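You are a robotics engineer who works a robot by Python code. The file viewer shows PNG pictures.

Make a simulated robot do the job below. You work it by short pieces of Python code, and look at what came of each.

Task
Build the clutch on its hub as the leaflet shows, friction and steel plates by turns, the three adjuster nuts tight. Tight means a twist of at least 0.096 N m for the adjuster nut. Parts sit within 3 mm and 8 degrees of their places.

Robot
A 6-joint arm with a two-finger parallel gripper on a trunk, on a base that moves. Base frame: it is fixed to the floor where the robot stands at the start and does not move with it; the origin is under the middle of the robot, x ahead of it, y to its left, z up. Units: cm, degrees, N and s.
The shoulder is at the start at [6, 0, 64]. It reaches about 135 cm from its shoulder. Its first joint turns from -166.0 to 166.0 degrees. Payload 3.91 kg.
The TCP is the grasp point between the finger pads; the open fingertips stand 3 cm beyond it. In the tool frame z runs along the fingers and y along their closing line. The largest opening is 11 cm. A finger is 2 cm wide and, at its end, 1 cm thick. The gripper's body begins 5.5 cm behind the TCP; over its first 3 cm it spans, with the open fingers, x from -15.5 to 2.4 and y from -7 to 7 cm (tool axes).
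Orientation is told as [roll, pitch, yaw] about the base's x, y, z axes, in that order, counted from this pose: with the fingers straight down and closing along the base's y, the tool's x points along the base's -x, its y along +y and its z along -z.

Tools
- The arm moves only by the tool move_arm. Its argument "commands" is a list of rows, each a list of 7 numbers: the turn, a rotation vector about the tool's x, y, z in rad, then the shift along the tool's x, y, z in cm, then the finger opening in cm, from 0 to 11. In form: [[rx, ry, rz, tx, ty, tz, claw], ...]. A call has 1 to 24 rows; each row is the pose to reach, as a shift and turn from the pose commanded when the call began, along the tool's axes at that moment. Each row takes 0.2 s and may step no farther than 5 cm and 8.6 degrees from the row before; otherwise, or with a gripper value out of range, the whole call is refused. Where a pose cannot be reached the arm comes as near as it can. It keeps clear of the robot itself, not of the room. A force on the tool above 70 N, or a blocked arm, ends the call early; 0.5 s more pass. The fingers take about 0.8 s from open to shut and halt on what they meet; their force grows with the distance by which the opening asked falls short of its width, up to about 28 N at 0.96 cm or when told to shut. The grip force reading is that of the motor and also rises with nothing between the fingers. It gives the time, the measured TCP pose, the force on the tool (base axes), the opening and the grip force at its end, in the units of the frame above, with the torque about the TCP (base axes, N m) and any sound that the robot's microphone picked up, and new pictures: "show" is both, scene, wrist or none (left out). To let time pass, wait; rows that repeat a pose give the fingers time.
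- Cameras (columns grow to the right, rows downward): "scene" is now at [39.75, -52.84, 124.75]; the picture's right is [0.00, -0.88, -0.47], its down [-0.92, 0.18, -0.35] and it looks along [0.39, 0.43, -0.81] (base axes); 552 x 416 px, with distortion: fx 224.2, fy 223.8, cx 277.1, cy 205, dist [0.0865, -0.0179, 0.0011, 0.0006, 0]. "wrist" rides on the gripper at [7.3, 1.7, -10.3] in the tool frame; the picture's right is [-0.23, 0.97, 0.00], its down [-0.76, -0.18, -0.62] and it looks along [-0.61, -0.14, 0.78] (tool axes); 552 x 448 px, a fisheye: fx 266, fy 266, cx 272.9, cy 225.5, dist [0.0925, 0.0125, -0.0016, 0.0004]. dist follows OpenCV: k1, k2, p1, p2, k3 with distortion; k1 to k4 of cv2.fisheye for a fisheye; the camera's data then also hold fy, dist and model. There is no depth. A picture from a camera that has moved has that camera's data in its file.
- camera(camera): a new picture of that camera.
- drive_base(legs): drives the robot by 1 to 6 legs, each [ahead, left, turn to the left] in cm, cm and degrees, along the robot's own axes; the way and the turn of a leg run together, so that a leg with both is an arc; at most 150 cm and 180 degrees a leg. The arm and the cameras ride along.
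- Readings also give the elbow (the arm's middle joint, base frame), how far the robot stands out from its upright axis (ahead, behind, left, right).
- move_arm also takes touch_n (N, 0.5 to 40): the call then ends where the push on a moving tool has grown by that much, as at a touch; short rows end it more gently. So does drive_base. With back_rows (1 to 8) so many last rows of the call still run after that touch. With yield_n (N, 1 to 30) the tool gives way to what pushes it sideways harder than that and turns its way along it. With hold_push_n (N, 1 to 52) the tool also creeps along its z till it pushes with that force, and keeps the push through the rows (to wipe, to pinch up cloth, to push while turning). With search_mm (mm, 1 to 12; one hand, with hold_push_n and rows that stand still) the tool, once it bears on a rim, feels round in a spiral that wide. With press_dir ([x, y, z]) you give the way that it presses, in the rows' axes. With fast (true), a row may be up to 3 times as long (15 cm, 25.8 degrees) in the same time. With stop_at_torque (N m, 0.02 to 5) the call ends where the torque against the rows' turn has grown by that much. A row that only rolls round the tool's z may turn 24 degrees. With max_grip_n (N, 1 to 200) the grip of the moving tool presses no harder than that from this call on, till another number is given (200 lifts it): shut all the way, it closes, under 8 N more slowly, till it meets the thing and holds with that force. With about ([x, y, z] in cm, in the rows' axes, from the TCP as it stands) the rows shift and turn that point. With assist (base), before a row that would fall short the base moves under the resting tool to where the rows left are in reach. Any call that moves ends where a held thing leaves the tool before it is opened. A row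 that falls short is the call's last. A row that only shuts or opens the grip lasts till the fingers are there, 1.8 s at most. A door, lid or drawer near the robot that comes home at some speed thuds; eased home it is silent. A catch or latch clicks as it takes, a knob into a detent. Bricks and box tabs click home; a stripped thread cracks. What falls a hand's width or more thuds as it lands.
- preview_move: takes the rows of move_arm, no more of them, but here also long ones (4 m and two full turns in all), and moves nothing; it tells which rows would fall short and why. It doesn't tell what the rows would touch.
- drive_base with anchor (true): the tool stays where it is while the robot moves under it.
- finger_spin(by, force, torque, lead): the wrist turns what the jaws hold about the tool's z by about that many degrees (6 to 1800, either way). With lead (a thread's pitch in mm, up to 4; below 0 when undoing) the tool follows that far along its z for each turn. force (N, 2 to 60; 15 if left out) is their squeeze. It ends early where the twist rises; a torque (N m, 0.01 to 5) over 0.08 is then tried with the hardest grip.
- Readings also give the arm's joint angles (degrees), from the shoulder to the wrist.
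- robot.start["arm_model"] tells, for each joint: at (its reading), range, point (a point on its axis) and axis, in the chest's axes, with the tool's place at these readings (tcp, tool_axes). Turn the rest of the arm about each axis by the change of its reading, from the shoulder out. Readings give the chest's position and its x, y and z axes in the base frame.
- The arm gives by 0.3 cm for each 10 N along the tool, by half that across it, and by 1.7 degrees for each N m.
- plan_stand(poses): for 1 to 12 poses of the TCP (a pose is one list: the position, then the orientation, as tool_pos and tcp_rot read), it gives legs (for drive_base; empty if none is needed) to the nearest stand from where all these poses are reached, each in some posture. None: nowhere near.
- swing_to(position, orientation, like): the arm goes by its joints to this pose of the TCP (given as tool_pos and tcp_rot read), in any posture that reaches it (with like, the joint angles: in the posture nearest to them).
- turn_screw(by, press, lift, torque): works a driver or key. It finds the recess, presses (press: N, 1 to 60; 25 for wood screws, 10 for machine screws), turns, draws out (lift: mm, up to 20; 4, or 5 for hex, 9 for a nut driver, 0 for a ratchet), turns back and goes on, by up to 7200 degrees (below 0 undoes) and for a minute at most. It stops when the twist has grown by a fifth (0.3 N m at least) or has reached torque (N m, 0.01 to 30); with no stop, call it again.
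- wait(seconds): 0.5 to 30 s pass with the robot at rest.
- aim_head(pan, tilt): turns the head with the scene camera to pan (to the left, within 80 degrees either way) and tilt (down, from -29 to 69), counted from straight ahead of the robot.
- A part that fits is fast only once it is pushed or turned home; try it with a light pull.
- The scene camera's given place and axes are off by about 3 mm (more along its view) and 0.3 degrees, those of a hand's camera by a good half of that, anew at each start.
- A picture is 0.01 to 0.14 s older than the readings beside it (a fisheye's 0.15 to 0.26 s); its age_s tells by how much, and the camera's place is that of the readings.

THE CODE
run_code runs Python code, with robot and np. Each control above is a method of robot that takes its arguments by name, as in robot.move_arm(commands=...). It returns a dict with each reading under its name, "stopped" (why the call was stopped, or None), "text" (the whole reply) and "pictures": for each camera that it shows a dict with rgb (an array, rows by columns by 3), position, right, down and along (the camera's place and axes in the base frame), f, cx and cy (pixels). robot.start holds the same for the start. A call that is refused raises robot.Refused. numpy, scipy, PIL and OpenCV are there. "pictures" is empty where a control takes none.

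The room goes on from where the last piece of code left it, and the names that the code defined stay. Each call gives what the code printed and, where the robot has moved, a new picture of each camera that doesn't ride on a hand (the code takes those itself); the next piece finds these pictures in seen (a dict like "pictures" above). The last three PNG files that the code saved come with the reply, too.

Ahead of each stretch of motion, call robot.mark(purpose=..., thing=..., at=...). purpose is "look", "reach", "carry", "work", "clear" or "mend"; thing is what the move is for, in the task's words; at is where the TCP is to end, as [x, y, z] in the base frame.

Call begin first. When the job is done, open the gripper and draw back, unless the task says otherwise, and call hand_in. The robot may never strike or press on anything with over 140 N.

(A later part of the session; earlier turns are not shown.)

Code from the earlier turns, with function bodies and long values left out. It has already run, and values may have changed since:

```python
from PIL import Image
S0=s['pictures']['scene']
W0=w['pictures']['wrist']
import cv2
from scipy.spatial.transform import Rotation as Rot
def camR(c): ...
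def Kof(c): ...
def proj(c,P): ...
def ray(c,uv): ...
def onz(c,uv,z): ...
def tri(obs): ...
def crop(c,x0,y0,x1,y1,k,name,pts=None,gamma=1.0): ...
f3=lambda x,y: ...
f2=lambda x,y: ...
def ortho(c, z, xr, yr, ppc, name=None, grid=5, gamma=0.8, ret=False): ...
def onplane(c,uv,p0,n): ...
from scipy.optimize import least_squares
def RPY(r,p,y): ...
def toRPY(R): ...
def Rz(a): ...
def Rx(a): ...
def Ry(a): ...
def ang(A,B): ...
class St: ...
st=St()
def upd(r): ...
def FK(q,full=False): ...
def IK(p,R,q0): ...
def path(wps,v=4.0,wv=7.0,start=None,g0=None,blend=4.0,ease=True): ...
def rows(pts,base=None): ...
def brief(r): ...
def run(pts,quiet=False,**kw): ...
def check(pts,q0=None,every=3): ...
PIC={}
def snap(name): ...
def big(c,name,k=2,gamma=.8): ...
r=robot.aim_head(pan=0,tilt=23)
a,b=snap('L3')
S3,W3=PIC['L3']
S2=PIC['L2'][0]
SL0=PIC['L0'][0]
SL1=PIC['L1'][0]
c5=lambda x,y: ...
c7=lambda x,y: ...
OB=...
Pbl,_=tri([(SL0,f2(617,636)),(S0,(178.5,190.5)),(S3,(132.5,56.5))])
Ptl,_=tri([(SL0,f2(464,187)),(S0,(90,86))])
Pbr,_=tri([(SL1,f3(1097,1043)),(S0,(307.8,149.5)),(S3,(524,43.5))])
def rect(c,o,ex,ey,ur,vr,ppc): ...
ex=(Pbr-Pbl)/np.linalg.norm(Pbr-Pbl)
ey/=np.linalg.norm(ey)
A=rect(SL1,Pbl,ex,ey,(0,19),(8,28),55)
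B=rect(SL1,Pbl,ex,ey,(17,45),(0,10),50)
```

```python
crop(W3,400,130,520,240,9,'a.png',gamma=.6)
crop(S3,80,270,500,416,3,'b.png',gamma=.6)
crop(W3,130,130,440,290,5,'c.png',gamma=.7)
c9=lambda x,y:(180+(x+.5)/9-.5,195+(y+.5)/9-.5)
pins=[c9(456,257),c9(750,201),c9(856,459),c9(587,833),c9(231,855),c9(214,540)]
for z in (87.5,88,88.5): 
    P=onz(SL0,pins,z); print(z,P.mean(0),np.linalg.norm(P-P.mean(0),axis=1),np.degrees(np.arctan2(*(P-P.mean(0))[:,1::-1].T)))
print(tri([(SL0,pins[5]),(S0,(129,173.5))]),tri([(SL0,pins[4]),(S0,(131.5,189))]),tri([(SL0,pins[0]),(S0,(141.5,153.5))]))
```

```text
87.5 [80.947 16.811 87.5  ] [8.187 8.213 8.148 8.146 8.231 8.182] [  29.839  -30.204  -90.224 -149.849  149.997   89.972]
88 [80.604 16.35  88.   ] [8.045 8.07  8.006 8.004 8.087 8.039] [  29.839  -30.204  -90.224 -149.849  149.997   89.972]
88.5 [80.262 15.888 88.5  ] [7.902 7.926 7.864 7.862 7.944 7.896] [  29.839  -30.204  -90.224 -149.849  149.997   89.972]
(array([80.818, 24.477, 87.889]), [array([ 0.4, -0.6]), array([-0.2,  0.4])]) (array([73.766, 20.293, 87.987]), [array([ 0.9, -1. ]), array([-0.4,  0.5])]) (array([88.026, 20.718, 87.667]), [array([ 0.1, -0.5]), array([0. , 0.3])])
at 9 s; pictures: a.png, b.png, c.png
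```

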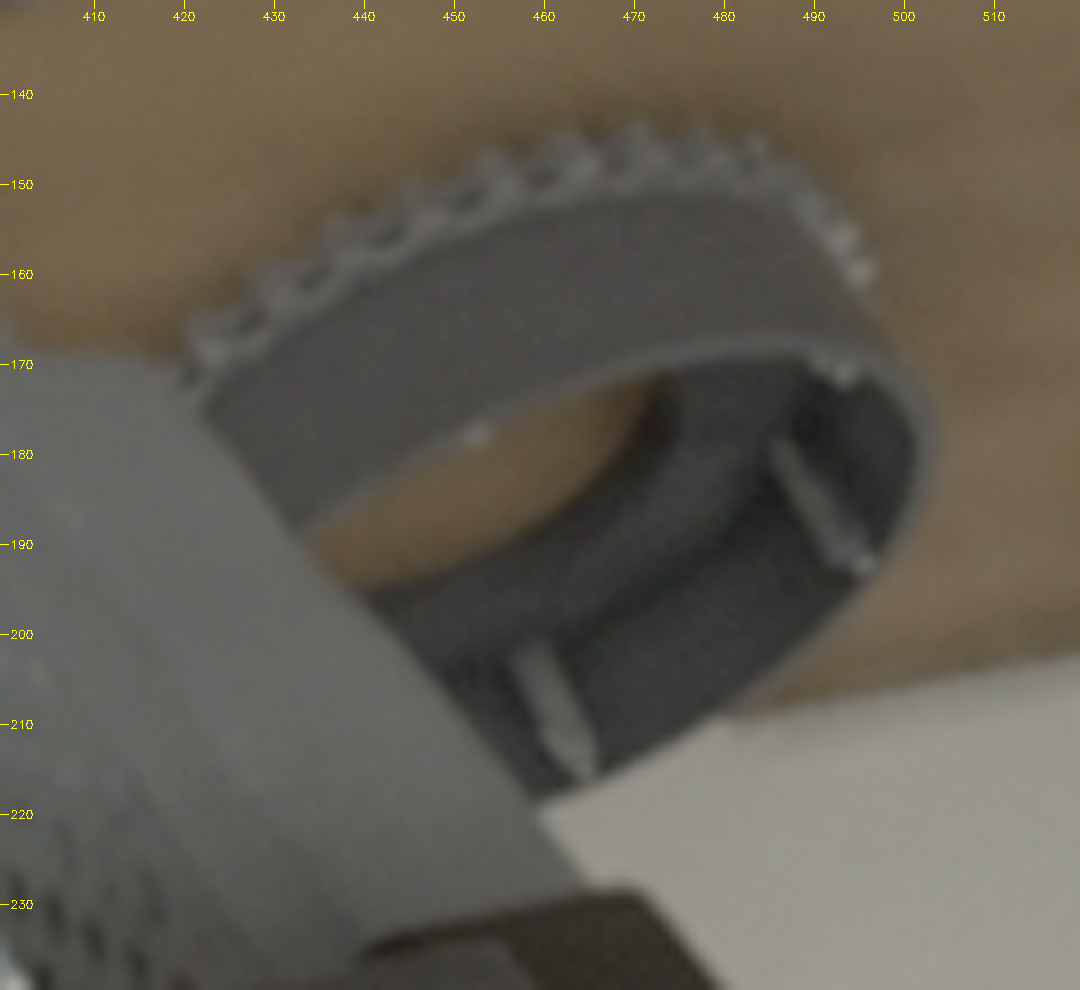

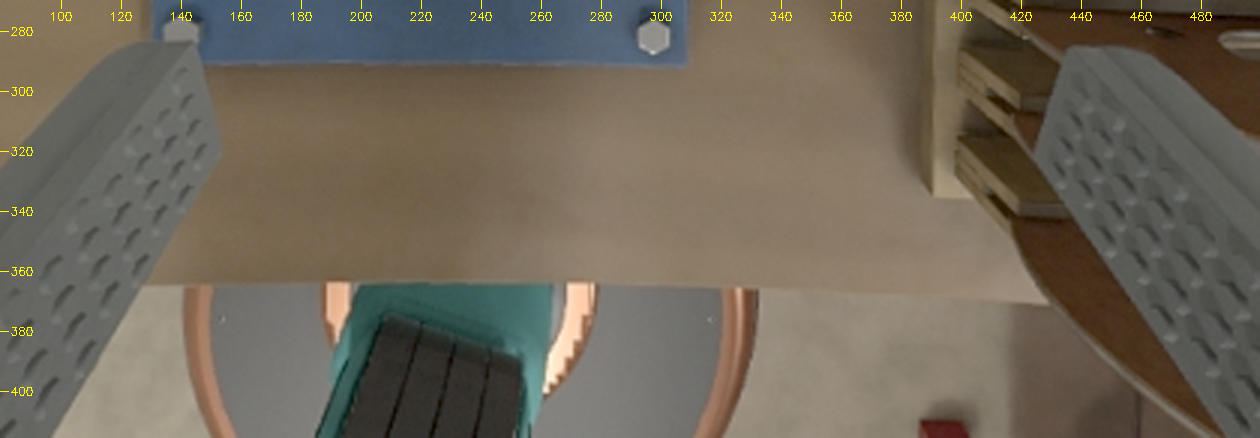

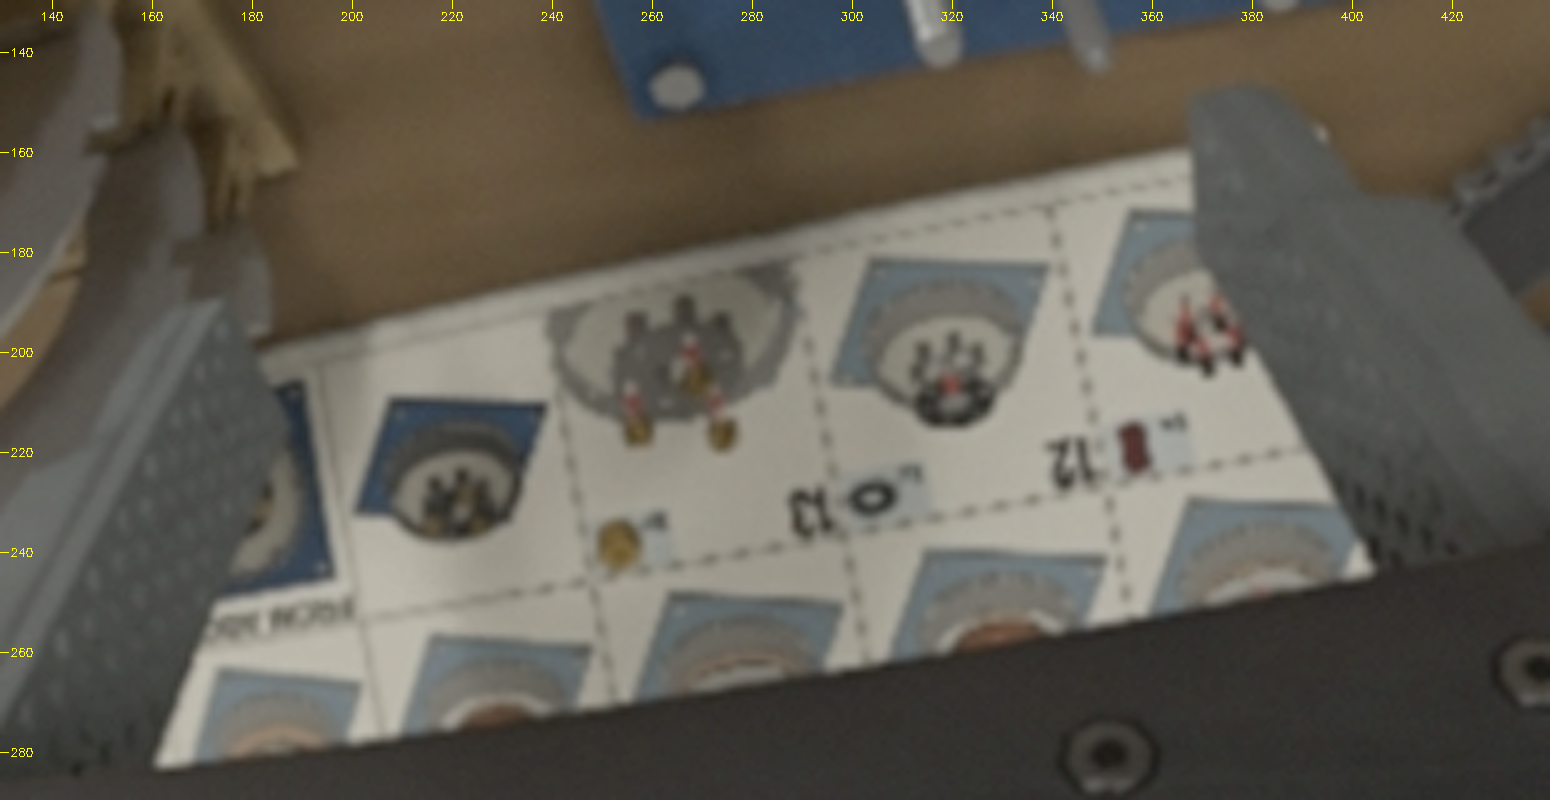

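```python
for k,(a,b) in PIC.items():
    print(k,'tool',b['tp'],toRPY(b['tR']),'wristcam',b['position'],b['along'],'scene',a['position'])
    print('    wrist rot in tool',Rot.from_matrix(b['tR'].T@camR(b)).as_rotvec(degrees=True))
print(FK(st.q), st.cmd[0], toRPY(FK(st.q)[1]))
print(robot.start['arm_model']['tcp'],st.cp,st.cR, st.r['robot x, y, heading'])
print(st.r['text'])
```

```text
start tool [ 25.36 -56.25 118.28] [-0.1 -0.1 -0. ] wristcam [ 18.25 -54.57 128.54] [ 0.607 -0.144 -0.781] scene [ 39.75 -52.84 124.75]
    wrist rot in tool [-27.328 -34.535  98.832]
L0 tool [ 50.01 -13.11 105.11] [ -0.1 -19.8  -0.1] wristcam [ 39.59 -11.37 112.43] [ 0.836 -0.144 -0.529] scene [ 61.3   -9.62 116.16]
    wrist rot in tool [-27.441 -34.573  98.739]
L1 tool [ 50.   -12.92 105.19] [ -0.1 -19.8  -0.1] wristcam [ 39.65 -11.12 112.32] [ 0.836 -0.145 -0.529] scene [ 61.9  -15.06 116.48]
    wrist rot in tool [-27.463 -34.598  98.757]
L2 tool [ 50.   -12.92 105.19] [ -0.1 -19.8  -0.1] wristcam [ 39.65 -11.12 112.32] [ 0.836 -0.145 -0.529] scene [ 54.53 -13.42 110.97]
    wrist rot in tool [-27.463 -34.598  98.757]
L3 tool [ 50.   -12.92 105.19] [ -0.1 -19.8  -0.1] wristcam [ 39.65 -11.12 112.32] [ 0.836 -0.145 -0.529] scene [ 55.6  -12.99 111.13]
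    wrist rot in tool [-27.461 -34.596  98.757]
(array([ 49.884, -12.814, 105.262]), array([[-0.94 ,  0.004,  0.341],
       [ 0.002,  1.   , -0.005],
       [-0.341, -0.004, -0.94 ]])) [ 50. -13. 105.] [ -0.26  -19.926  -0.12 ]
[19.04, -55.79, 54.6] [ 6.13 -0.03 63.9 ] [[ 1.     0.     0.001]
 [ 0.     1.    -0.   ]
 [-0.001  0.     1.   ]] [-0.09, -0.09, 0.2]
time_s: 8.6
tool_pos: [50.0, -12.92, 105.19]
tcp_rot: [-0.1, -19.8, -0.1]
wrist_force: [0.2, 0.1, -0.6]
wrist_torque: [-0.04, 0.0, -0.01]
grip_width: 11.01
finger_force: 0.1
joint angles: [19.3, -19.8, 0.0, 111.3, 6.7, 69.7, -20.4]
elbow: [-8.73, 5.22, 121.31]
robot x, y, heading: [-0.09, -0.09, 0.2]
stands out: [57.4, 30.5, 30.5, 30.5]
chest position: [6.13, -0.03, 63.9]
chest axes: [[1.0, 0.0, -0.0014], [0.0, 1.0, 0.0001], [0.0014, -0.0001, 1.0]]
head pan, tilt: [0.0, 23.1]
at 9 s; pictures: none, as the robot has not moved
```

```python
for k in ('L0','L1','L2','L3'):
    for c in PIC[k]: c['cmd']=(st.cmd[0].copy(),st.cmd[1].copy())
def snap(name):
    a=robot.camera(camera='scene')['pictures']['scene']; b=robot.camera(camera='wrist')['pictures']['wrist']
    for c in (a,b): c['tp']=st.p.copy(); c['tR']=st.R.copy(); c['w']=st.w; c['cmd']=(st.cmd[0].copy(),st.cmd[1].copy()); c['q']=st.q.copy()
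    PIC[name]=(a,b); return a,b
pts=path([((62,13,101),RPY(0,-6,20),6),((76.3,24.0,96),RPY(0,0,30),3.6)],blend=12); check(pts)
robot.mark(purpose='reach',thing='basket',at=[76.3,24,96])
r=run(pts); robot.wait(seconds=0.5)
a,b=snap('B0'); big(a,'a.png',3,.6); big(b,'b.png',2,.7)
```

```text
0 [ 50.4 -12.1 104.9] [ 18. -19. 111.   7.  70. -20.] e0.00 elb [ -9.   5. 121.] wr [ 44. -12. 124.]
3 [ 54.9  -2.3 103.4] [  4. -15. 109.   3.  72. -13.] e0.00 elb [ -5.   1. 122.] wr [ 50.  -3. 123.]
6 [ 60.1   8.3 101.6] [ -8.  -8. 104.   1.  75.  -8.] e0.00 elb [  3.  -0. 123.] wr [ 57.   8. 122.]
9 [67.3 17.  99.2] [-15.   3.  96.   1.  78.  -9.] e0.00 elb [ 13.   2. 123.] wr [ 66.  16. 120.]
12 [75.5 23.4 96.3] [-18.  14.  85.   0.  81. -11.] e0.00 elb [ 23.   6. 120.] wr [ 75.  23. 117.]
13 [76.3 24.  96. ] [-19.  15.  84.   0.  81. -11.] e0.00 elb [ 24.   6. 120.] wr [ 76.  24. 117.]
t 12.6 pos [76.3, 24.17, 96.1] rot [-0.2, 0.2, 30.1] F [-0.1, -0.2, 0.9] T [-0.02, 0.0, 0.0] w 3.61 ff 0.1 q [-19.0, 14.4, 0.0, 84.0, -0.2, 81.5, -10.9] stop None
   > joints allow a turn about the tool's z of: [180.0, -160.0]
   cmd-meas [ 0.   -0.17 -0.1 ] [ 0.273 -0.073 -0.1  ]
at 13 s; pictures: scene, a.png, b.png
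```

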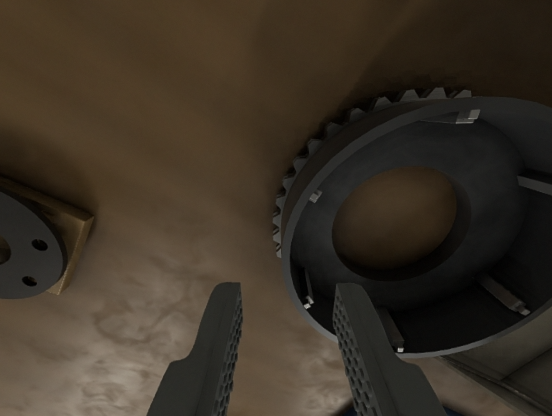

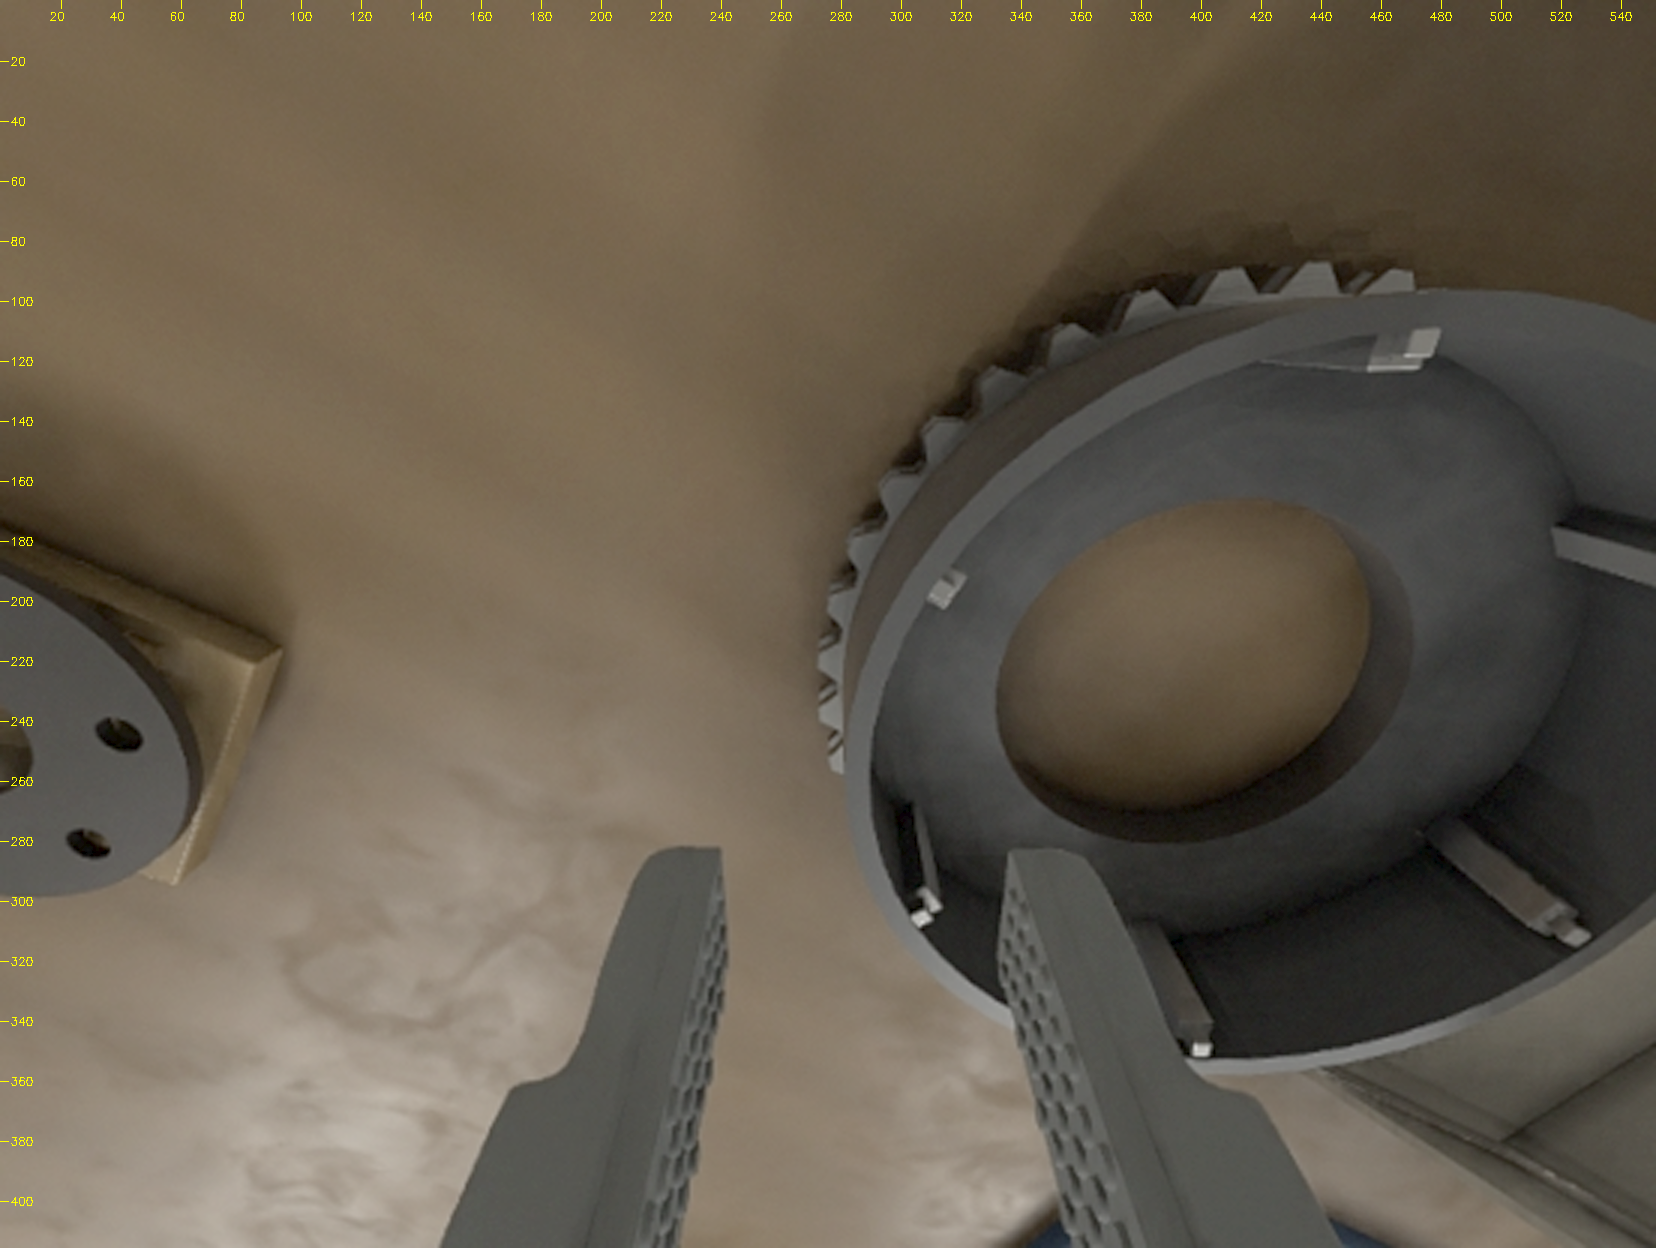

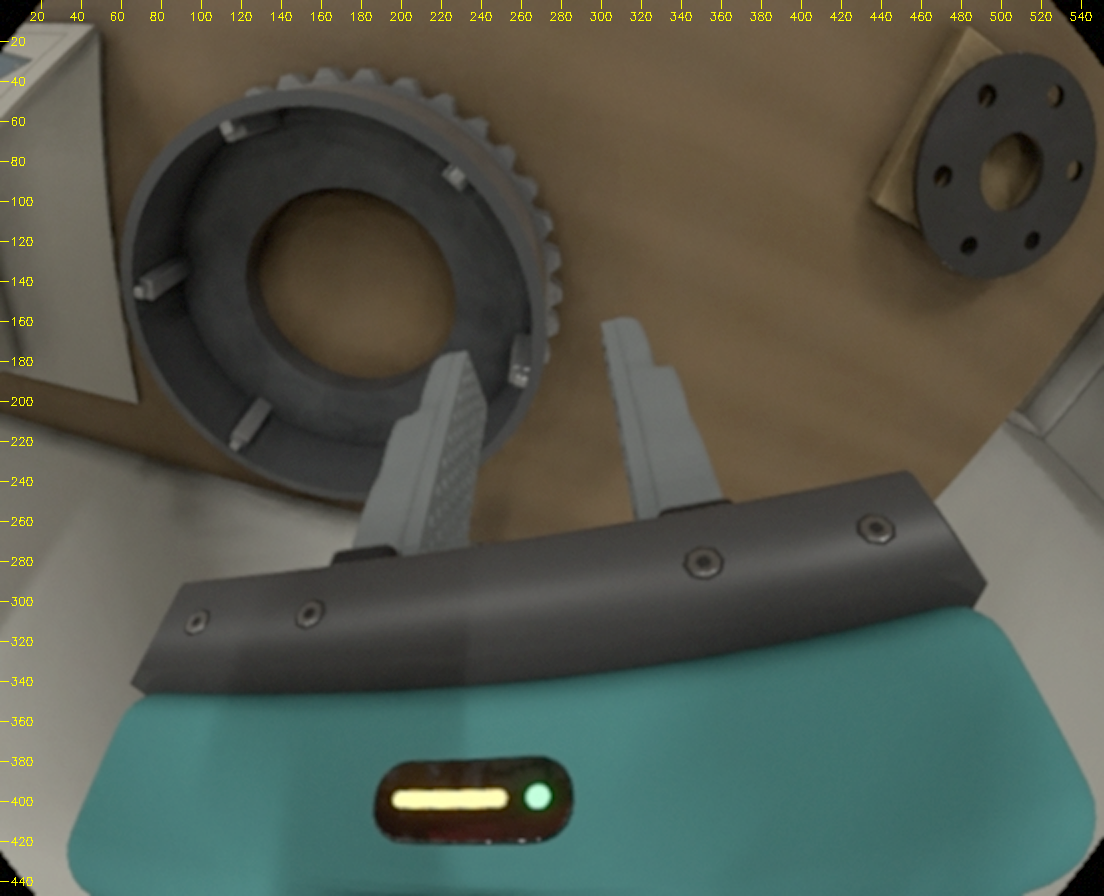

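```python
SB,WB=PIC['B0']
def tiles(items,name,h=12,k=12,cols=5,gamma=.6,mark=False):
    T=[]
    for c,uv in items:
        x,y=int(round(uv[0])),int(round(uv[1])); im=cv2.copyMakeBorder(c['rgb'],40,40,40,40,cv2.BORDER_CONSTANT)
        a=im[y+40-h:y+40+h+1,x+40-h:x+40+h+1]; a=cv2.resize(a,None,fx=k,fy=k,interpolation=cv2.INTER_CUBIC)
        a=a.astype(float); lo,hi=np.percentile(a,.5),np.percentile(a,99.8); a=np.ascontiguousarray((255*np.clip((a-lo)/(hi-lo+1e-6),0,1)**.8).astype(np.uint8))
        for d in range(-h,h+1):
            X=int((d+h+.5)*k)
            if (x+d)%5==0: cv2.line(a,(X,0),(X,7),(255,255,0),1); cv2.putText(a,str(x+d),(X-12,18),0,.38,(255,255,0),1)
            if (y+d)%5==0: cv2.line(a,(0,X),(7,X),(255,255,0),1); cv2.putText(a,str(y+d),(8,X+4),0,.38,(255,255,0),1)
        cv2.drawMarker(a,(int((uv[0]-x+h+.5)*k),int((uv[1]-y+h+.5)*k)),(0,255,0),cv2.MARKER_CROSS,9,1)
        T.append(cv2.copyMakeBorder(a,1,1,1,1,cv2.BORDER_CONSTANT))
    while len(T)%cols: T.append(np.zeros_like(T[0]))
    Image.fromarray(np.vstack([np.hstack(T[i:i+cols]) for i in range(0,len(T),cols)])).save(name)
it=[(SB,f3(*p)) for p in [(1421,342),(941,593),(920,917),(1201,1049),(1577,935),(119,734),(88,843),(721,848),(1009,851),(728,965)]]
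it+=[(WB,f2(*p)) for p in [(518,381),(453,177),(227,128),(139,292),(234,443),(943,175),(968,245),(1031,241),(1074,169),(1055,95),(987,95),(467,352),(601,322),(486,405),(606,375)]]
tiles(it,'a.png')
it=[(S3,p) for p in [(145,283),(153,320),(435,286),(424.5,322)]]+[(W3,p) for p in [(173,189.5),(187,212),(367.5,149),(369,180)]]+[(SL0,f2(*p)) for p in [(216,663),(251,669),(253,641),(189,709),(194,739),(230,716)]]+[(SB,(332,322))]
tiles(it,'b.png')
```

```text
at 13 s; pictures: a.png, b.png
```

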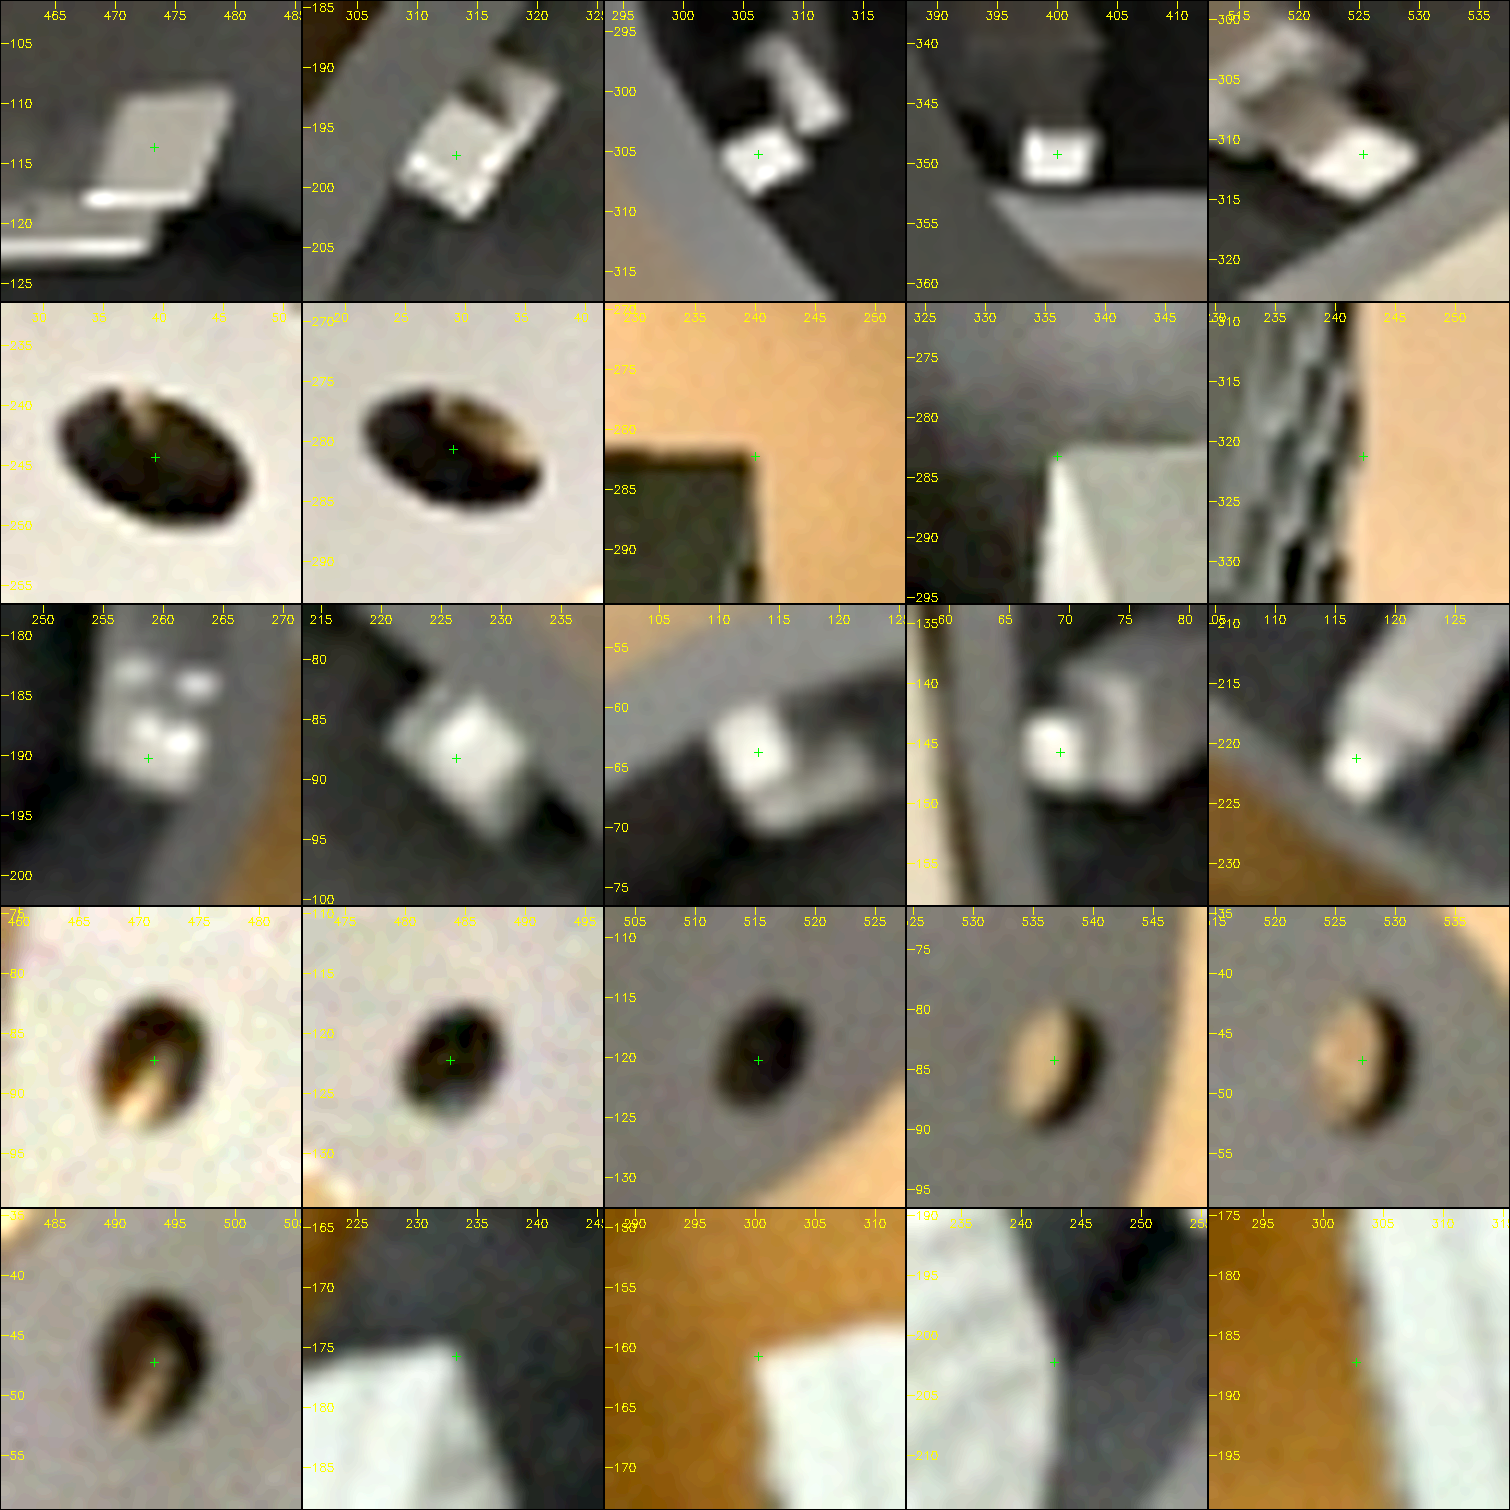

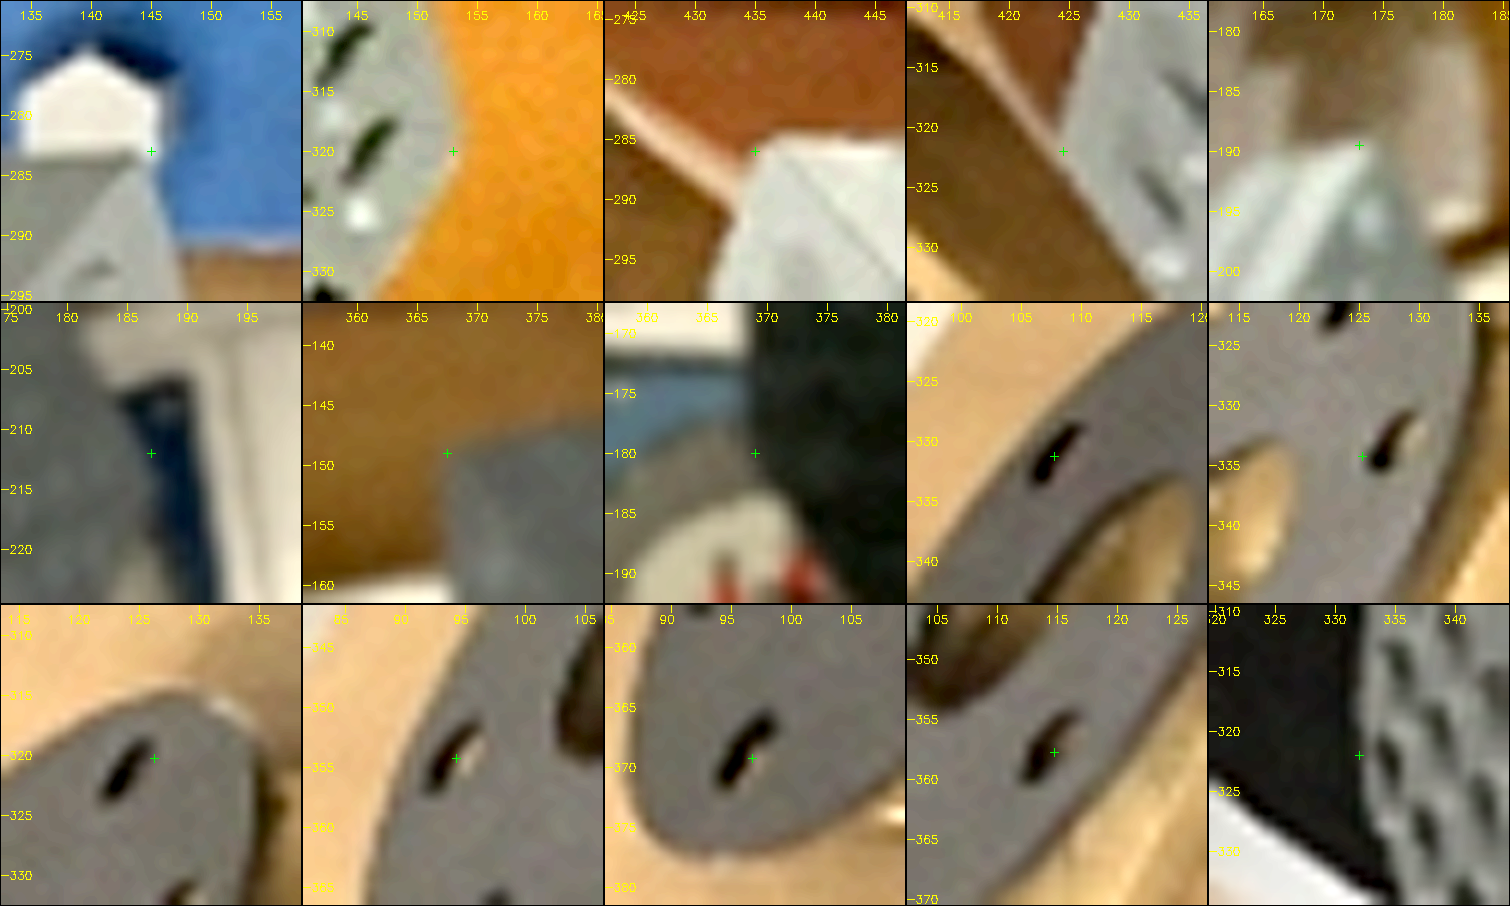

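```python
def rv(v): return Rot.from_rotvec(np.radians(v)).as_matrix()
def lg(R): return Rot.from_matrix(R).as_rotvec(degrees=True)
def pol(r,a,z=0): return np.array([r*np.cos(np.radians(a)),r*np.sin(np.radians(a)),z])
WN=(np.array([7.3,1.7,-10.3]),Rot.from_matrix([b['tR'].T@camR(b) for a,b in PIC.values()]).mean().as_matrix())
fixed_head=['L3','B0']
def nominal():
    global SN
    cs=[PIC[k][0] for k in fixed_head]
    SN=(np.mean([c['tR'].T@(c['position']-c['tp']) for c in cs],0),Rot.from_matrix([c['tR'].T@camR(c) for c in cs]).mean().as_matrix())
nominal(); print(SN,WN)
def fuse(name):
    a,b=PIC[name]; Rs=[a['tR'],camR(b)@WN[1].T]; w=[1,2]
    if name in fixed_head: Rs.append(camR(a)@SN[1].T); w.append(1)
    R=Rot.from_matrix(Rs).mean(weights=w).as_matrix()
    ps=[a['tp'],b['position']-R@WN[0]]
    if name in fixed_head: ps.append(a['position']-R@SN[0])
    if 'cmd' in a: ps.append(a['cmd'][0])
    return np.mean(ps,0),R
def mk(c,p,R):
    d=dict(c); d['position']=p; d['right'],d['down'],d['along']=R.T; return d
STOP={'start':'start','L0':'L3','L1':'L3','L2':'L3','L3':'L3','B0':'B0'}
OBS=[] # (pic, cam 0/1, point name, uv, sigma)
nm={id(S3):('L3',0),id(W3):('L3',1),id(S2):('L2',0),id(S0):('start',0),id(W0):('start',1),id(SL0):('L0',0),id(SL1):('L1',0)}
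for k,v in OB.items():
    for c,uv in v: OBS.append((*nm[id(c)],k,uv,.8 if c is S0 else .5))
for k,uv in [('t60',(547.5,215.7)),('t180',(546,197)),('t300',(526.5,220.5)),('s0',(531.5,222.5)),('s240',(529,204))]: OBS.append(('start',1,k,uv,1.))
OBS+=[('start',1,'bFL',(531,214),.6),('start',1,'bFR',(474,226),.6),('start',0,'bFL',(172.5,210.7),.6),('start',0,'bFR',(221.7,200),.6),('start',0,'bNL',(157.2,277.6),.6),('L3',0,'bNL',(139.8,281),.7)]
for a,uv in [(30,(474,113.7)),(90,(313.3,197.3)),(150,(306.6,305.8)),(210,(400,349.4)),(270,(525.2,311.8))]: OBS.append(('B0',0,'rib%d'%a,uv,.5))
for a,uv in [(90,(259.3,189.6)),(150,(227.2,87)),(210,(112.6,63.4)),(270,(68.8,145.6)),(330,(116.6,222.5))]: OBS.append(('B0',1,'rib%d'%a,uv,.5))
for a,uv in zip((30,330,270,210,150,90),pins): OBS.append(('L0',0,'rib%d'%a,uv,.8))
for a,uv in [(300,(39.4,244.5)),(240,(29.3,280.8))]: OBS.append(('B0',0,'ret%d'%a,uv,.4))
for a,uv in [(300,(471.1,87.6)),(0,(483.9,122.3)),(60,(515.5,120.1)),(120,(536.8,84.8)),(180,(527.2,47.4)),(240,(493.2,47.6))]: OBS.append(('B0',1,'ret%d'%a,uv,.4))
for a,uv in [(60,(107.9,331.2)),(300,(128,333.1)),(0,(124,321.3)),(120,(94.2,354.3)),(180,(96.2,368.7)),(240,(114.6,357.3))]: OBS.append(('L0',0,'ret%d'%a,uv,.5))
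for n,a,b in [('bdNR',(1402,906),(557,339)),('bdNL',(1050,891),(714,315)),('bdFL',(1022,637),(718,440)),('bdFR',(1311,599),(585,461)),('nut1',(1114,830),(678,353)),('nut2',(1261,790),(609,382)),('nut3',(1178,649),(640,440))]:
    OBS+=[('start',0,n,f3(*a),.6),('start',1,n,f2(*b),.6)]
OBS+=[('L0',0,'Lbl',f2(617,636),.7),('start',0,'Lbl',(178.5,190.5),.7),('L3',0,'Lbl',(132.5,56.5),.7),('start',1,'Lbl',(521,232),1),('L1',0,'Lbr',f3(1097,1043),.7),('start',0,'Lbr',(307.8,149.5),.7),('L3',0,'Lbr',(524,43.5),.7)]
# fingertip inner corners: f(sign x)(sign y)
OBS+=[('B0',0,'f-+',(240.1,281.7),.7),('B0',0,'f--',(335.7,282.4),.7),('B0',0,'f+-',(332.3,317.5),1.5),('B0',0,'f++',(242.4,317),1.5),('L3',0,'f-+',(144.3,283),1),('L3',0,'f++',(153.6,319),1.5),('L3',0,'f--',(435.6,284.5),1),('L3',0,'f+-',(424,320),1.5),
('B0',1,'f+-',(233.3,174.3),.7),('B0',1,'f++',(300,160.3),.7),('B0',1,'f--',(243.5,200),1.5),('L3',1,'f+-',(173.8,189),.8),('L3',1,'f++',(366.6,149),.8),('L3',1,'f--',(187.3,214),1.5),('L3',1,'f-+',(369,181),1.5)]
PAR={'hub':np.array([55,-5.7,0,3.7,93.4,92.4,9.3,84.6]),'bask':np.array([80.7,16.5,0,8.05,87.9]),'ret':np.array([66,41,0,3.7,86.]),'fing':np.array([.9,0,3.]),'ds':np.zeros(6),'dw':np.zeros(6)}
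def point(P,n,pic):
    h=P['hub']
    if n[0] in 'ts' and n[1:].isdigit(): return np.r_[h[:2],0]+pol(h[3],h[2]+int(n[1:]),h[4] if n[0]=='t' else h[5])
    if n in('bFL','bFR','bNL','bNR'): return np.r_[h[:2],0]+pol(h[6]*2**.5,h[2]+{'bFL':45,'bNL':135,'bNR':225,'bFR':315}[n],h[7])
    if n[:3]=='rib': b=P['bask']; return np.r_[b[:2],0]+pol(b[3],b[2]+int(n[3:]),b[4])
    if n[:3]=='ret': b=P['ret']; return np.r_[b[:2],0]+pol(b[3],b[2]+int(n[3:]),b[4])
    if n[:2] in('f+','f-'):
        f=P['fing']; p,R=tool(P,pic); return p+R@np.array([f[0]*(1 if n[1]=='+' else -1),(PIC[pic][0].get('w',11)/2+f[1])*(1 if n[2]=='+' else -1),f[2]])
    return P['p_'+n]
FU={}
def tool(P,pic):
    s=STOP[pic]; p,R=FU[s]; d=P['T_'+s]; return p+d[:3],rv(d[3:])@R
def camt(P,i):
    t,Q=(SN,WN)[i]; d=P[('ds','dw')[i]]; return t+Q@d[:3],Q@rv(d[3:])
def cam(P,pic,i):
    p,R=tool(P,pic); c=PIC[pic][i]
    if i==0 and pic not in fixed_head:
        p0,R0_=FU[STOP[pic]]; t=R0_.T@(c['position']-p0); Q=R0_.T@camR(c); d=P['ds']+P['H_'+pic]; t,Q=t+Q@d[:3],Q@rv(d[3:])
    else: t,Q=camt(P,i)
    return mk(c,p+R@t,R@Q)
def BA(verbose=True):
    for s in set(STOP.values()): FU[s]=fuse(s); PAR.setdefault('T_'+s,np.zeros(6))
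    for pic in STOP:
        if pic not in fixed_head: PAR.setdefault('H_'+pic,np.zeros(6))
    for n in set(o[2] for o in OBS):
        try: point(PAR,n,'L3')
        except KeyError: PAR['p_'+n]=tri([(cam(PAR,o[0],o[1]),o[3]) for o in OBS if o[2]==n])[0]
    keys=list(PAR); sz=np.cumsum([0]+[len(PAR[k]) for k in keys])
    un=lambda x:{k:x[sz[i]:sz[i+1]] for i,k in enumerate(keys)}
    G={}
    for o in OBS: G.setdefault((o[0],o[1]),[]).append(o)
    def res(x,det=False):
        P=un(x); out=[]; D=[]
        for (pic,i),os_ in G.items():
            e=proj(cam(P,pic,i),[point(P,o[2],pic) for o in os_])-np.array([o[3] for o in os_])
            out.append((e/np.array([o[4] for o in os_])[:,None]).ravel()); D+=[(o[:3],ee) for o,ee in zip(os_,e)]
        if det: return D
        out+=[P['ds']/[.3,.3,.5,.3,.3,.3],P['dw']/[.18,.18,.3,.2,.2,.2],(P['fing']-[.9,0,3])/[.2,.05,.1]]
        for k in keys:
            if k[:2]=='T_': out.append(P[k]/[.06,.06,.06,.08,.08,.08])
            if k[:2]=='H_': out.append(P[k]/[.12,.12,.12,.15,.15,.15])
        return np.concatenate(out)
    o=least_squares(res,np.concatenate([PAR[k] for k in keys]),loss='soft_l1',f_scale=2,x_scale=.1)
    P=un(o.x); PAR.update({k:v.copy() for k,v in P.items()}); sd=un(np.sqrt(np.diag(np.linalg.pinv(o.jac.T@o.jac))))
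    if verbose:
        print('cost',o.cost,len(o.fun))
        for k in keys: print(k,P[k],' +-',sd[k] if k[:2] not in('p_','T_','H_') else '')
        for n,e in res(o.x,True):
            if np.abs(e).max()>1.2: print(n,e)
BA()
```

```text
(array([-7.306, -0.116, -3.693]), array([[ 0.002,  0.92 ,  0.391],
       [-1.   ,  0.001,  0.001],
       [ 0.001, -0.391,  0.92 ]])) (array([  7.3,   1.7, -10.3]), array([[-0.228, -0.761, -0.607],
       [ 0.974, -0.178, -0.142],
       [-0.   , -0.624,  0.782]]))
cost 29.9074009388951 289
hub [54.027 -5.957 -0.877  3.623 94.01  93.148  9.067 85.384]  +- [0.057 0.056 0.12  0.014 0.102 0.104 0.029 0.123]
bask [79.596 16.294  0.378  7.877 88.699]  +- [0.062 0.061 0.132 0.026 0.093]
ret [64.752 40.789 -0.818  3.593 86.19 ]  +- [0.073 0.092 0.235 0.019 0.1  ]
fing [0.946 0.081 3.003]  +- [0.018 0.016 0.073]
ds [-0.512  0.148 -0.288 -0.368 -0.169 -0.234]  +- [0.023 0.042 0.069 0.099 0.086 0.084]
dw [ 0.175 -0.009  0.095 -0.036  0.056 -0.081]  +- [0.032 0.057 0.07  0.116 0.086 0.081]
T_B0 [ 0.001 -0.007  0.006 -0.012  0.023  0.002]  +- 
T_L3 [-0.012 -0.002 -0.013 -0.029  0.009  0.015]  +- 
T_start [ 0.011  0.008  0.007  0.027  0.    -0.019]  +- 
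H_start [ 0.032 -0.014  0.078 -0.     0.084  0.042]  +- 
H_L0 [ 0.016 -0.006  0.033  0.03   0.029 -0.032]  +- 
H_L1 [-0.018 -0.018  0.017  0.026 -0.022  0.004]  +- 
H_L2 [ 0.022 -0.036  0.044  0.032  0.019 -0.017]  +- 
p_nut3 [ 52.281 -52.509  85.718]  +- 
p_nut1 [ 43.138 -47.859  85.605]  +- 
p_bdFR [ 54.1   -58.628  85.302]  +- 
p_Lbl [70.261  3.529 84.299]  +- 
p_hex [54.091 -5.994 88.071]  +- 
p_bdNL [ 40.23  -44.16   85.064]  +- 
p_nut2 [ 44.821 -54.571  85.656]  +- 
p_bdFL [ 54.547 -44.397  85.22 ]  +- 
p_Lbr [ 71.016 -38.583  84.447]  +- 
p_bdNR [ 39.993 -58.511  84.376]  +- 
p_cFL [64.663  4.389 84.662]  +- 
('L3', 1, 'f-+') [-1.194 -2.448]
('B0', 1, 'f--') [-0.757  2.266]
at 13 s; pictures: none, as the robot has not moved
```

```python
from scipy.ndimage import map_coordinates, gaussian_filter, gaussian_filter1d
def C(pic,i):
    if pic in STOP and 'T_'+STOP[pic] in PAR: return cam(PAR,pic,i)
    p,R=fuse(pic); t,Q=camt(PAR,i); return mk(PIC[pic][i],p+R@t,R@Q)
def TP(pic):
    if pic in STOP and 'T_'+STOP[pic] in PAR: return tool(PAR,pic)
    return fuse(pic)
def circ(c,r,z,angs): a=np.radians(angs); return np.c_[c[0]+r*np.cos(a),c[1]+r*np.sin(a),np.full(len(a),z)]
def edges(c,P,P2,rng=3,ming=2.0,sign=0,chan=None):
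    """P: 3D points on curve, P2: neighbours along tangent; returns found uv, normal, index"""
    uv=proj(c,P); t=proj(c,P2)-uv; t/=np.linalg.norm(t,axis=1)[:,None]+1e-12; n=np.c_[t[:,1],-t[:,0]]
    im=c['rgb'].astype(float) if chan is None else chan(c['rgb'].astype(float))[...,None]
    s=np.arange(-rng-1,rng+1.01,.25); H,W=im.shape[:2]; U=[];N=[];I=[]
    for i in range(len(uv)):
        if not(rng+2<uv[i,0]<W-rng-3 and rng+2<uv[i,1]<H-rng-3): continue
        q=uv[i][None,None]+s[:,None,None]*n[i]+np.array([-1,0,1])[None,:,None]*t[i]
        pr=np.stack([map_coordinates(im[...,k],[q[...,1],q[...,0]],order=1).mean(1) for k in range(im.shape[2])],1)
        g=gaussian_filter1d(pr,2,axis=0,order=1)*4; m=np.linalg.norm(g,axis=1)/np.sqrt(im.shape[2])
        if sign: m=m*(np.sign(g.sum(1))==sign)
        m[:4]=0;m[-4:]=0; j=int(np.argmax(m*np.exp(-.5*(s/(1.5*rng))**2)))
        while 4<j<len(s)-5 and (m[j+1]>m[j] or m[j-1]>m[j]): j+=1 if m[j+1]>m[j] else -1
        if m[j]<ming or j<=4 or j>=len(s)-5: continue
        d=.5*(m[j-1]-m[j+1])/(m[j-1]-2*m[j]+m[j+1]-1e-9)
        U.append(uv[i]+(s[j]+d*.25)*n[i]);N.append(n[i]);I.append(i)
    return np.array(U).reshape(-1,2),np.array(N).reshape(-1,2),np.array(I,int)
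def fitcurves(fn,x0,rngs=(4,2.5,1.5),prior=None,ming=2.0,camfn=None,verbose=True):
    """fn(x,da) -> list of (cam,P[,sign]) ; da: small shift along the curve"""
    x=np.array(x0,float)
    for rng in rngs:
        A=fn(x,0);B=fn(x,.3); E=[edges(a[0],a[1],b[1],rng,ming,a[2] if len(a)>2 else 0,a[3] if len(a)>3 else None) for a,b in zip(A,B)]
        def res(x,det=False):
            o=[((proj(a[0],a[1][e[2]])-e[0])*e[1]).sum(1) if len(e[2]) else np.zeros(0) for a,e in zip(fn(x,0),E)]
            if det: return o
            if prior is not None: o.append(prior(x))
            return np.concatenate(o)
        o=least_squares(res,x,loss='cauchy',f_scale=.5,x_scale=.1); x=o.x
    if verbose: print('n/mad',[(len(r),len(a[1]),round(float(np.median(np.abs(r))),2) if len(r) else None) for r,a in zip(res(x,True),A)])
    return x
def overlay(c,Ps,name,box=None,k=3,gamma=.6):
    H,W=c['rgb'].shape[:2]; box=box or (0,0,W,H); crop(c,*box,k,name,pts=proj(c,np.vstack(Ps)),gamma=gamma)
sb,wb=C('B0',0),C('B0',1); s3,w3=C('L3',0),C('L3',1); sl0=C('L0',0); s2=C('L2',0)
bc=PAR['bask'][:2]; hc=PAR['hub'][:2]
for n,c,uv in [('rim out',sb,f3(843,760)),('rim in',sb,f3(870,760)),('rim out',wb,f2(121,270)),('rim in',wb,f2(132,270)),('hole top',sb,f3(996,710)),('hole top',sb,f3(1413,650)),('hole top',wb,f2(247,270)),('hole bot',sb,f3(1369,620)),('hole bot',wb,f2(259,270)),('floor',wb,f2(186,270)),('floor',sb,f3(1583,600))]:
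    print(n,[round(float(np.linalg.norm(onz(c,uv,z)[0][:2]-bc)),2) for z in (84,84.5,85,85.5,88,88.5,89)])
for n,c,uv in [('flange',s3,c5(409,660)),('flange',s3,c5(992,660)),('flange',w3,c7(600,43)),('flange',w3,c7(510,850)),('boss',s3,c5(470,660)),('boss',s3,c5(897,660)),('boss',w3,c7(620,228))]:
    print(n,[round(float(np.linalg.norm(onz(c,uv,z)[0][:2]-hc)),2) for z in (85,85.5,86,86.5,87,87.5)])
```

```text
rim out [9.07, 8.96, 8.86, 8.78, 8.59, 8.59, 8.61]
rim in [8.35, 8.25, 8.17, 8.1, 8.01, 8.04, 8.08]
rim out [12.56, 12.12, 11.68, 11.25, 9.16, 8.77, 8.38]
rim in [11.87, 11.44, 11.02, 10.6, 8.61, 8.23, 7.87]
hole top [4.55, 4.6, 4.67, 4.76, 5.52, 5.72, 5.93]
hole top [5.86, 5.44, 5.03, 4.64, 3.28, 3.2, 3.2]
hole top [5.34, 5.08, 4.82, 4.58, 3.65, 3.54, 3.46]
hole bot [4.74, 4.41, 4.11, 3.85, 3.3, 3.38, 3.52]
hole bot [4.72, 4.48, 4.25, 4.03, 3.26, 3.19, 3.15]
floor [8.65, 8.3, 7.96, 7.62, 6.07, 5.8, 5.55]
floor [9.35, 8.85, 8.36, 7.88, 5.83, 5.53, 5.27]
flange [6.85, 6.6, 6.34, 6.09, 5.84, 5.59]
flange [6.62, 6.62, 6.62, 6.62, 6.62, 6.62]
flange [6.51, 6.63, 6.76, 6.89, 7.02, 7.15]
flange [7.07, 6.7, 6.33, 5.97, 5.62, 5.27]
boss [5.49, 5.26, 5.03, 4.81, 4.58, 4.35]
boss [4.38, 4.43, 4.47, 4.51, 4.55, 4.6]
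boss [3.97, 4.12, 4.28, 4.44, 4.61, 4.78]
at 13 s; pictures: none, as the robot has not moved
```

```python
A=np.arange(0,360,4.)
def fb(x,da):
    c=x[:2]; o=[]
    for cm,rimA,holeA in((sb,np.r_[60:170:3,215:285:3.],np.r_[0:170:5,230:360:5.]),(wb,np.r_[90:345:3.],np.r_[100:400:5.])):
        o+=[(cm,circ(c,x[2],x[4],rimA+da)),(cm,circ(c,x[3],x[4],rimA+da)),(cm,circ(c,x[5],x[6],holeA+da))]
    o+=[(sb,circ(c,x[5],x[7],np.r_[215:320:4.]+da)),(wb,circ(c,x[5],x[7],np.r_[270:380:4.]+da))]
    return o
xb=fitcurves(fb,[*bc,8.6,8.1,88.7,4.65,85.4,84.1],rngs=(3,2,1.5),ming=1.0); print(xb)
overlay(sb,[a[1] for a in fb(xb,0) if a[0] is sb],'a.png',(260,70,552,380),4,.5)
def fh(x,da):
    c=x[:2]; return [(cm,circ(c,x[2],x[3],A+da)) for cm in (s3,w3,s2)]
xh=fitcurves(fh,[*hc,6.6,85.55],rngs=(3,2,1.5)); print(xh)
overlay(w3,[circ(xh[:2],xh[2],xh[3],A),circ(xh[:2],4.52,86.9,A),circ(xh[:2],4.6,85.55,A)],'b.png',(250,0,420,160),6)
print(tri([(s3,(132.5,56.5)),(sl0,f2(617,636))]))
```

```text
n/mad [(57, 61, 0.1), (58, 61, 0.08), (59, 60, 0.15), (78, 85, 0.15), (85, 85, 0.12), (59, 60, 0.12), (27, 27, 0.21), (28, 28, 0.13)]
[79.612 16.325  8.56   8.051 88.836  4.736 85.391 84.037]
n/mad [(87, 90, 0.07), (86, 90, 0.17), (86, 90, 0.08)]
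[54.027 -5.958  6.611 85.513]
(array([70.251,  3.541, 84.294]), [array([-0.,  0.]), array([ 0., -0.])])
at 13 s; pictures: a.png, b.png
```

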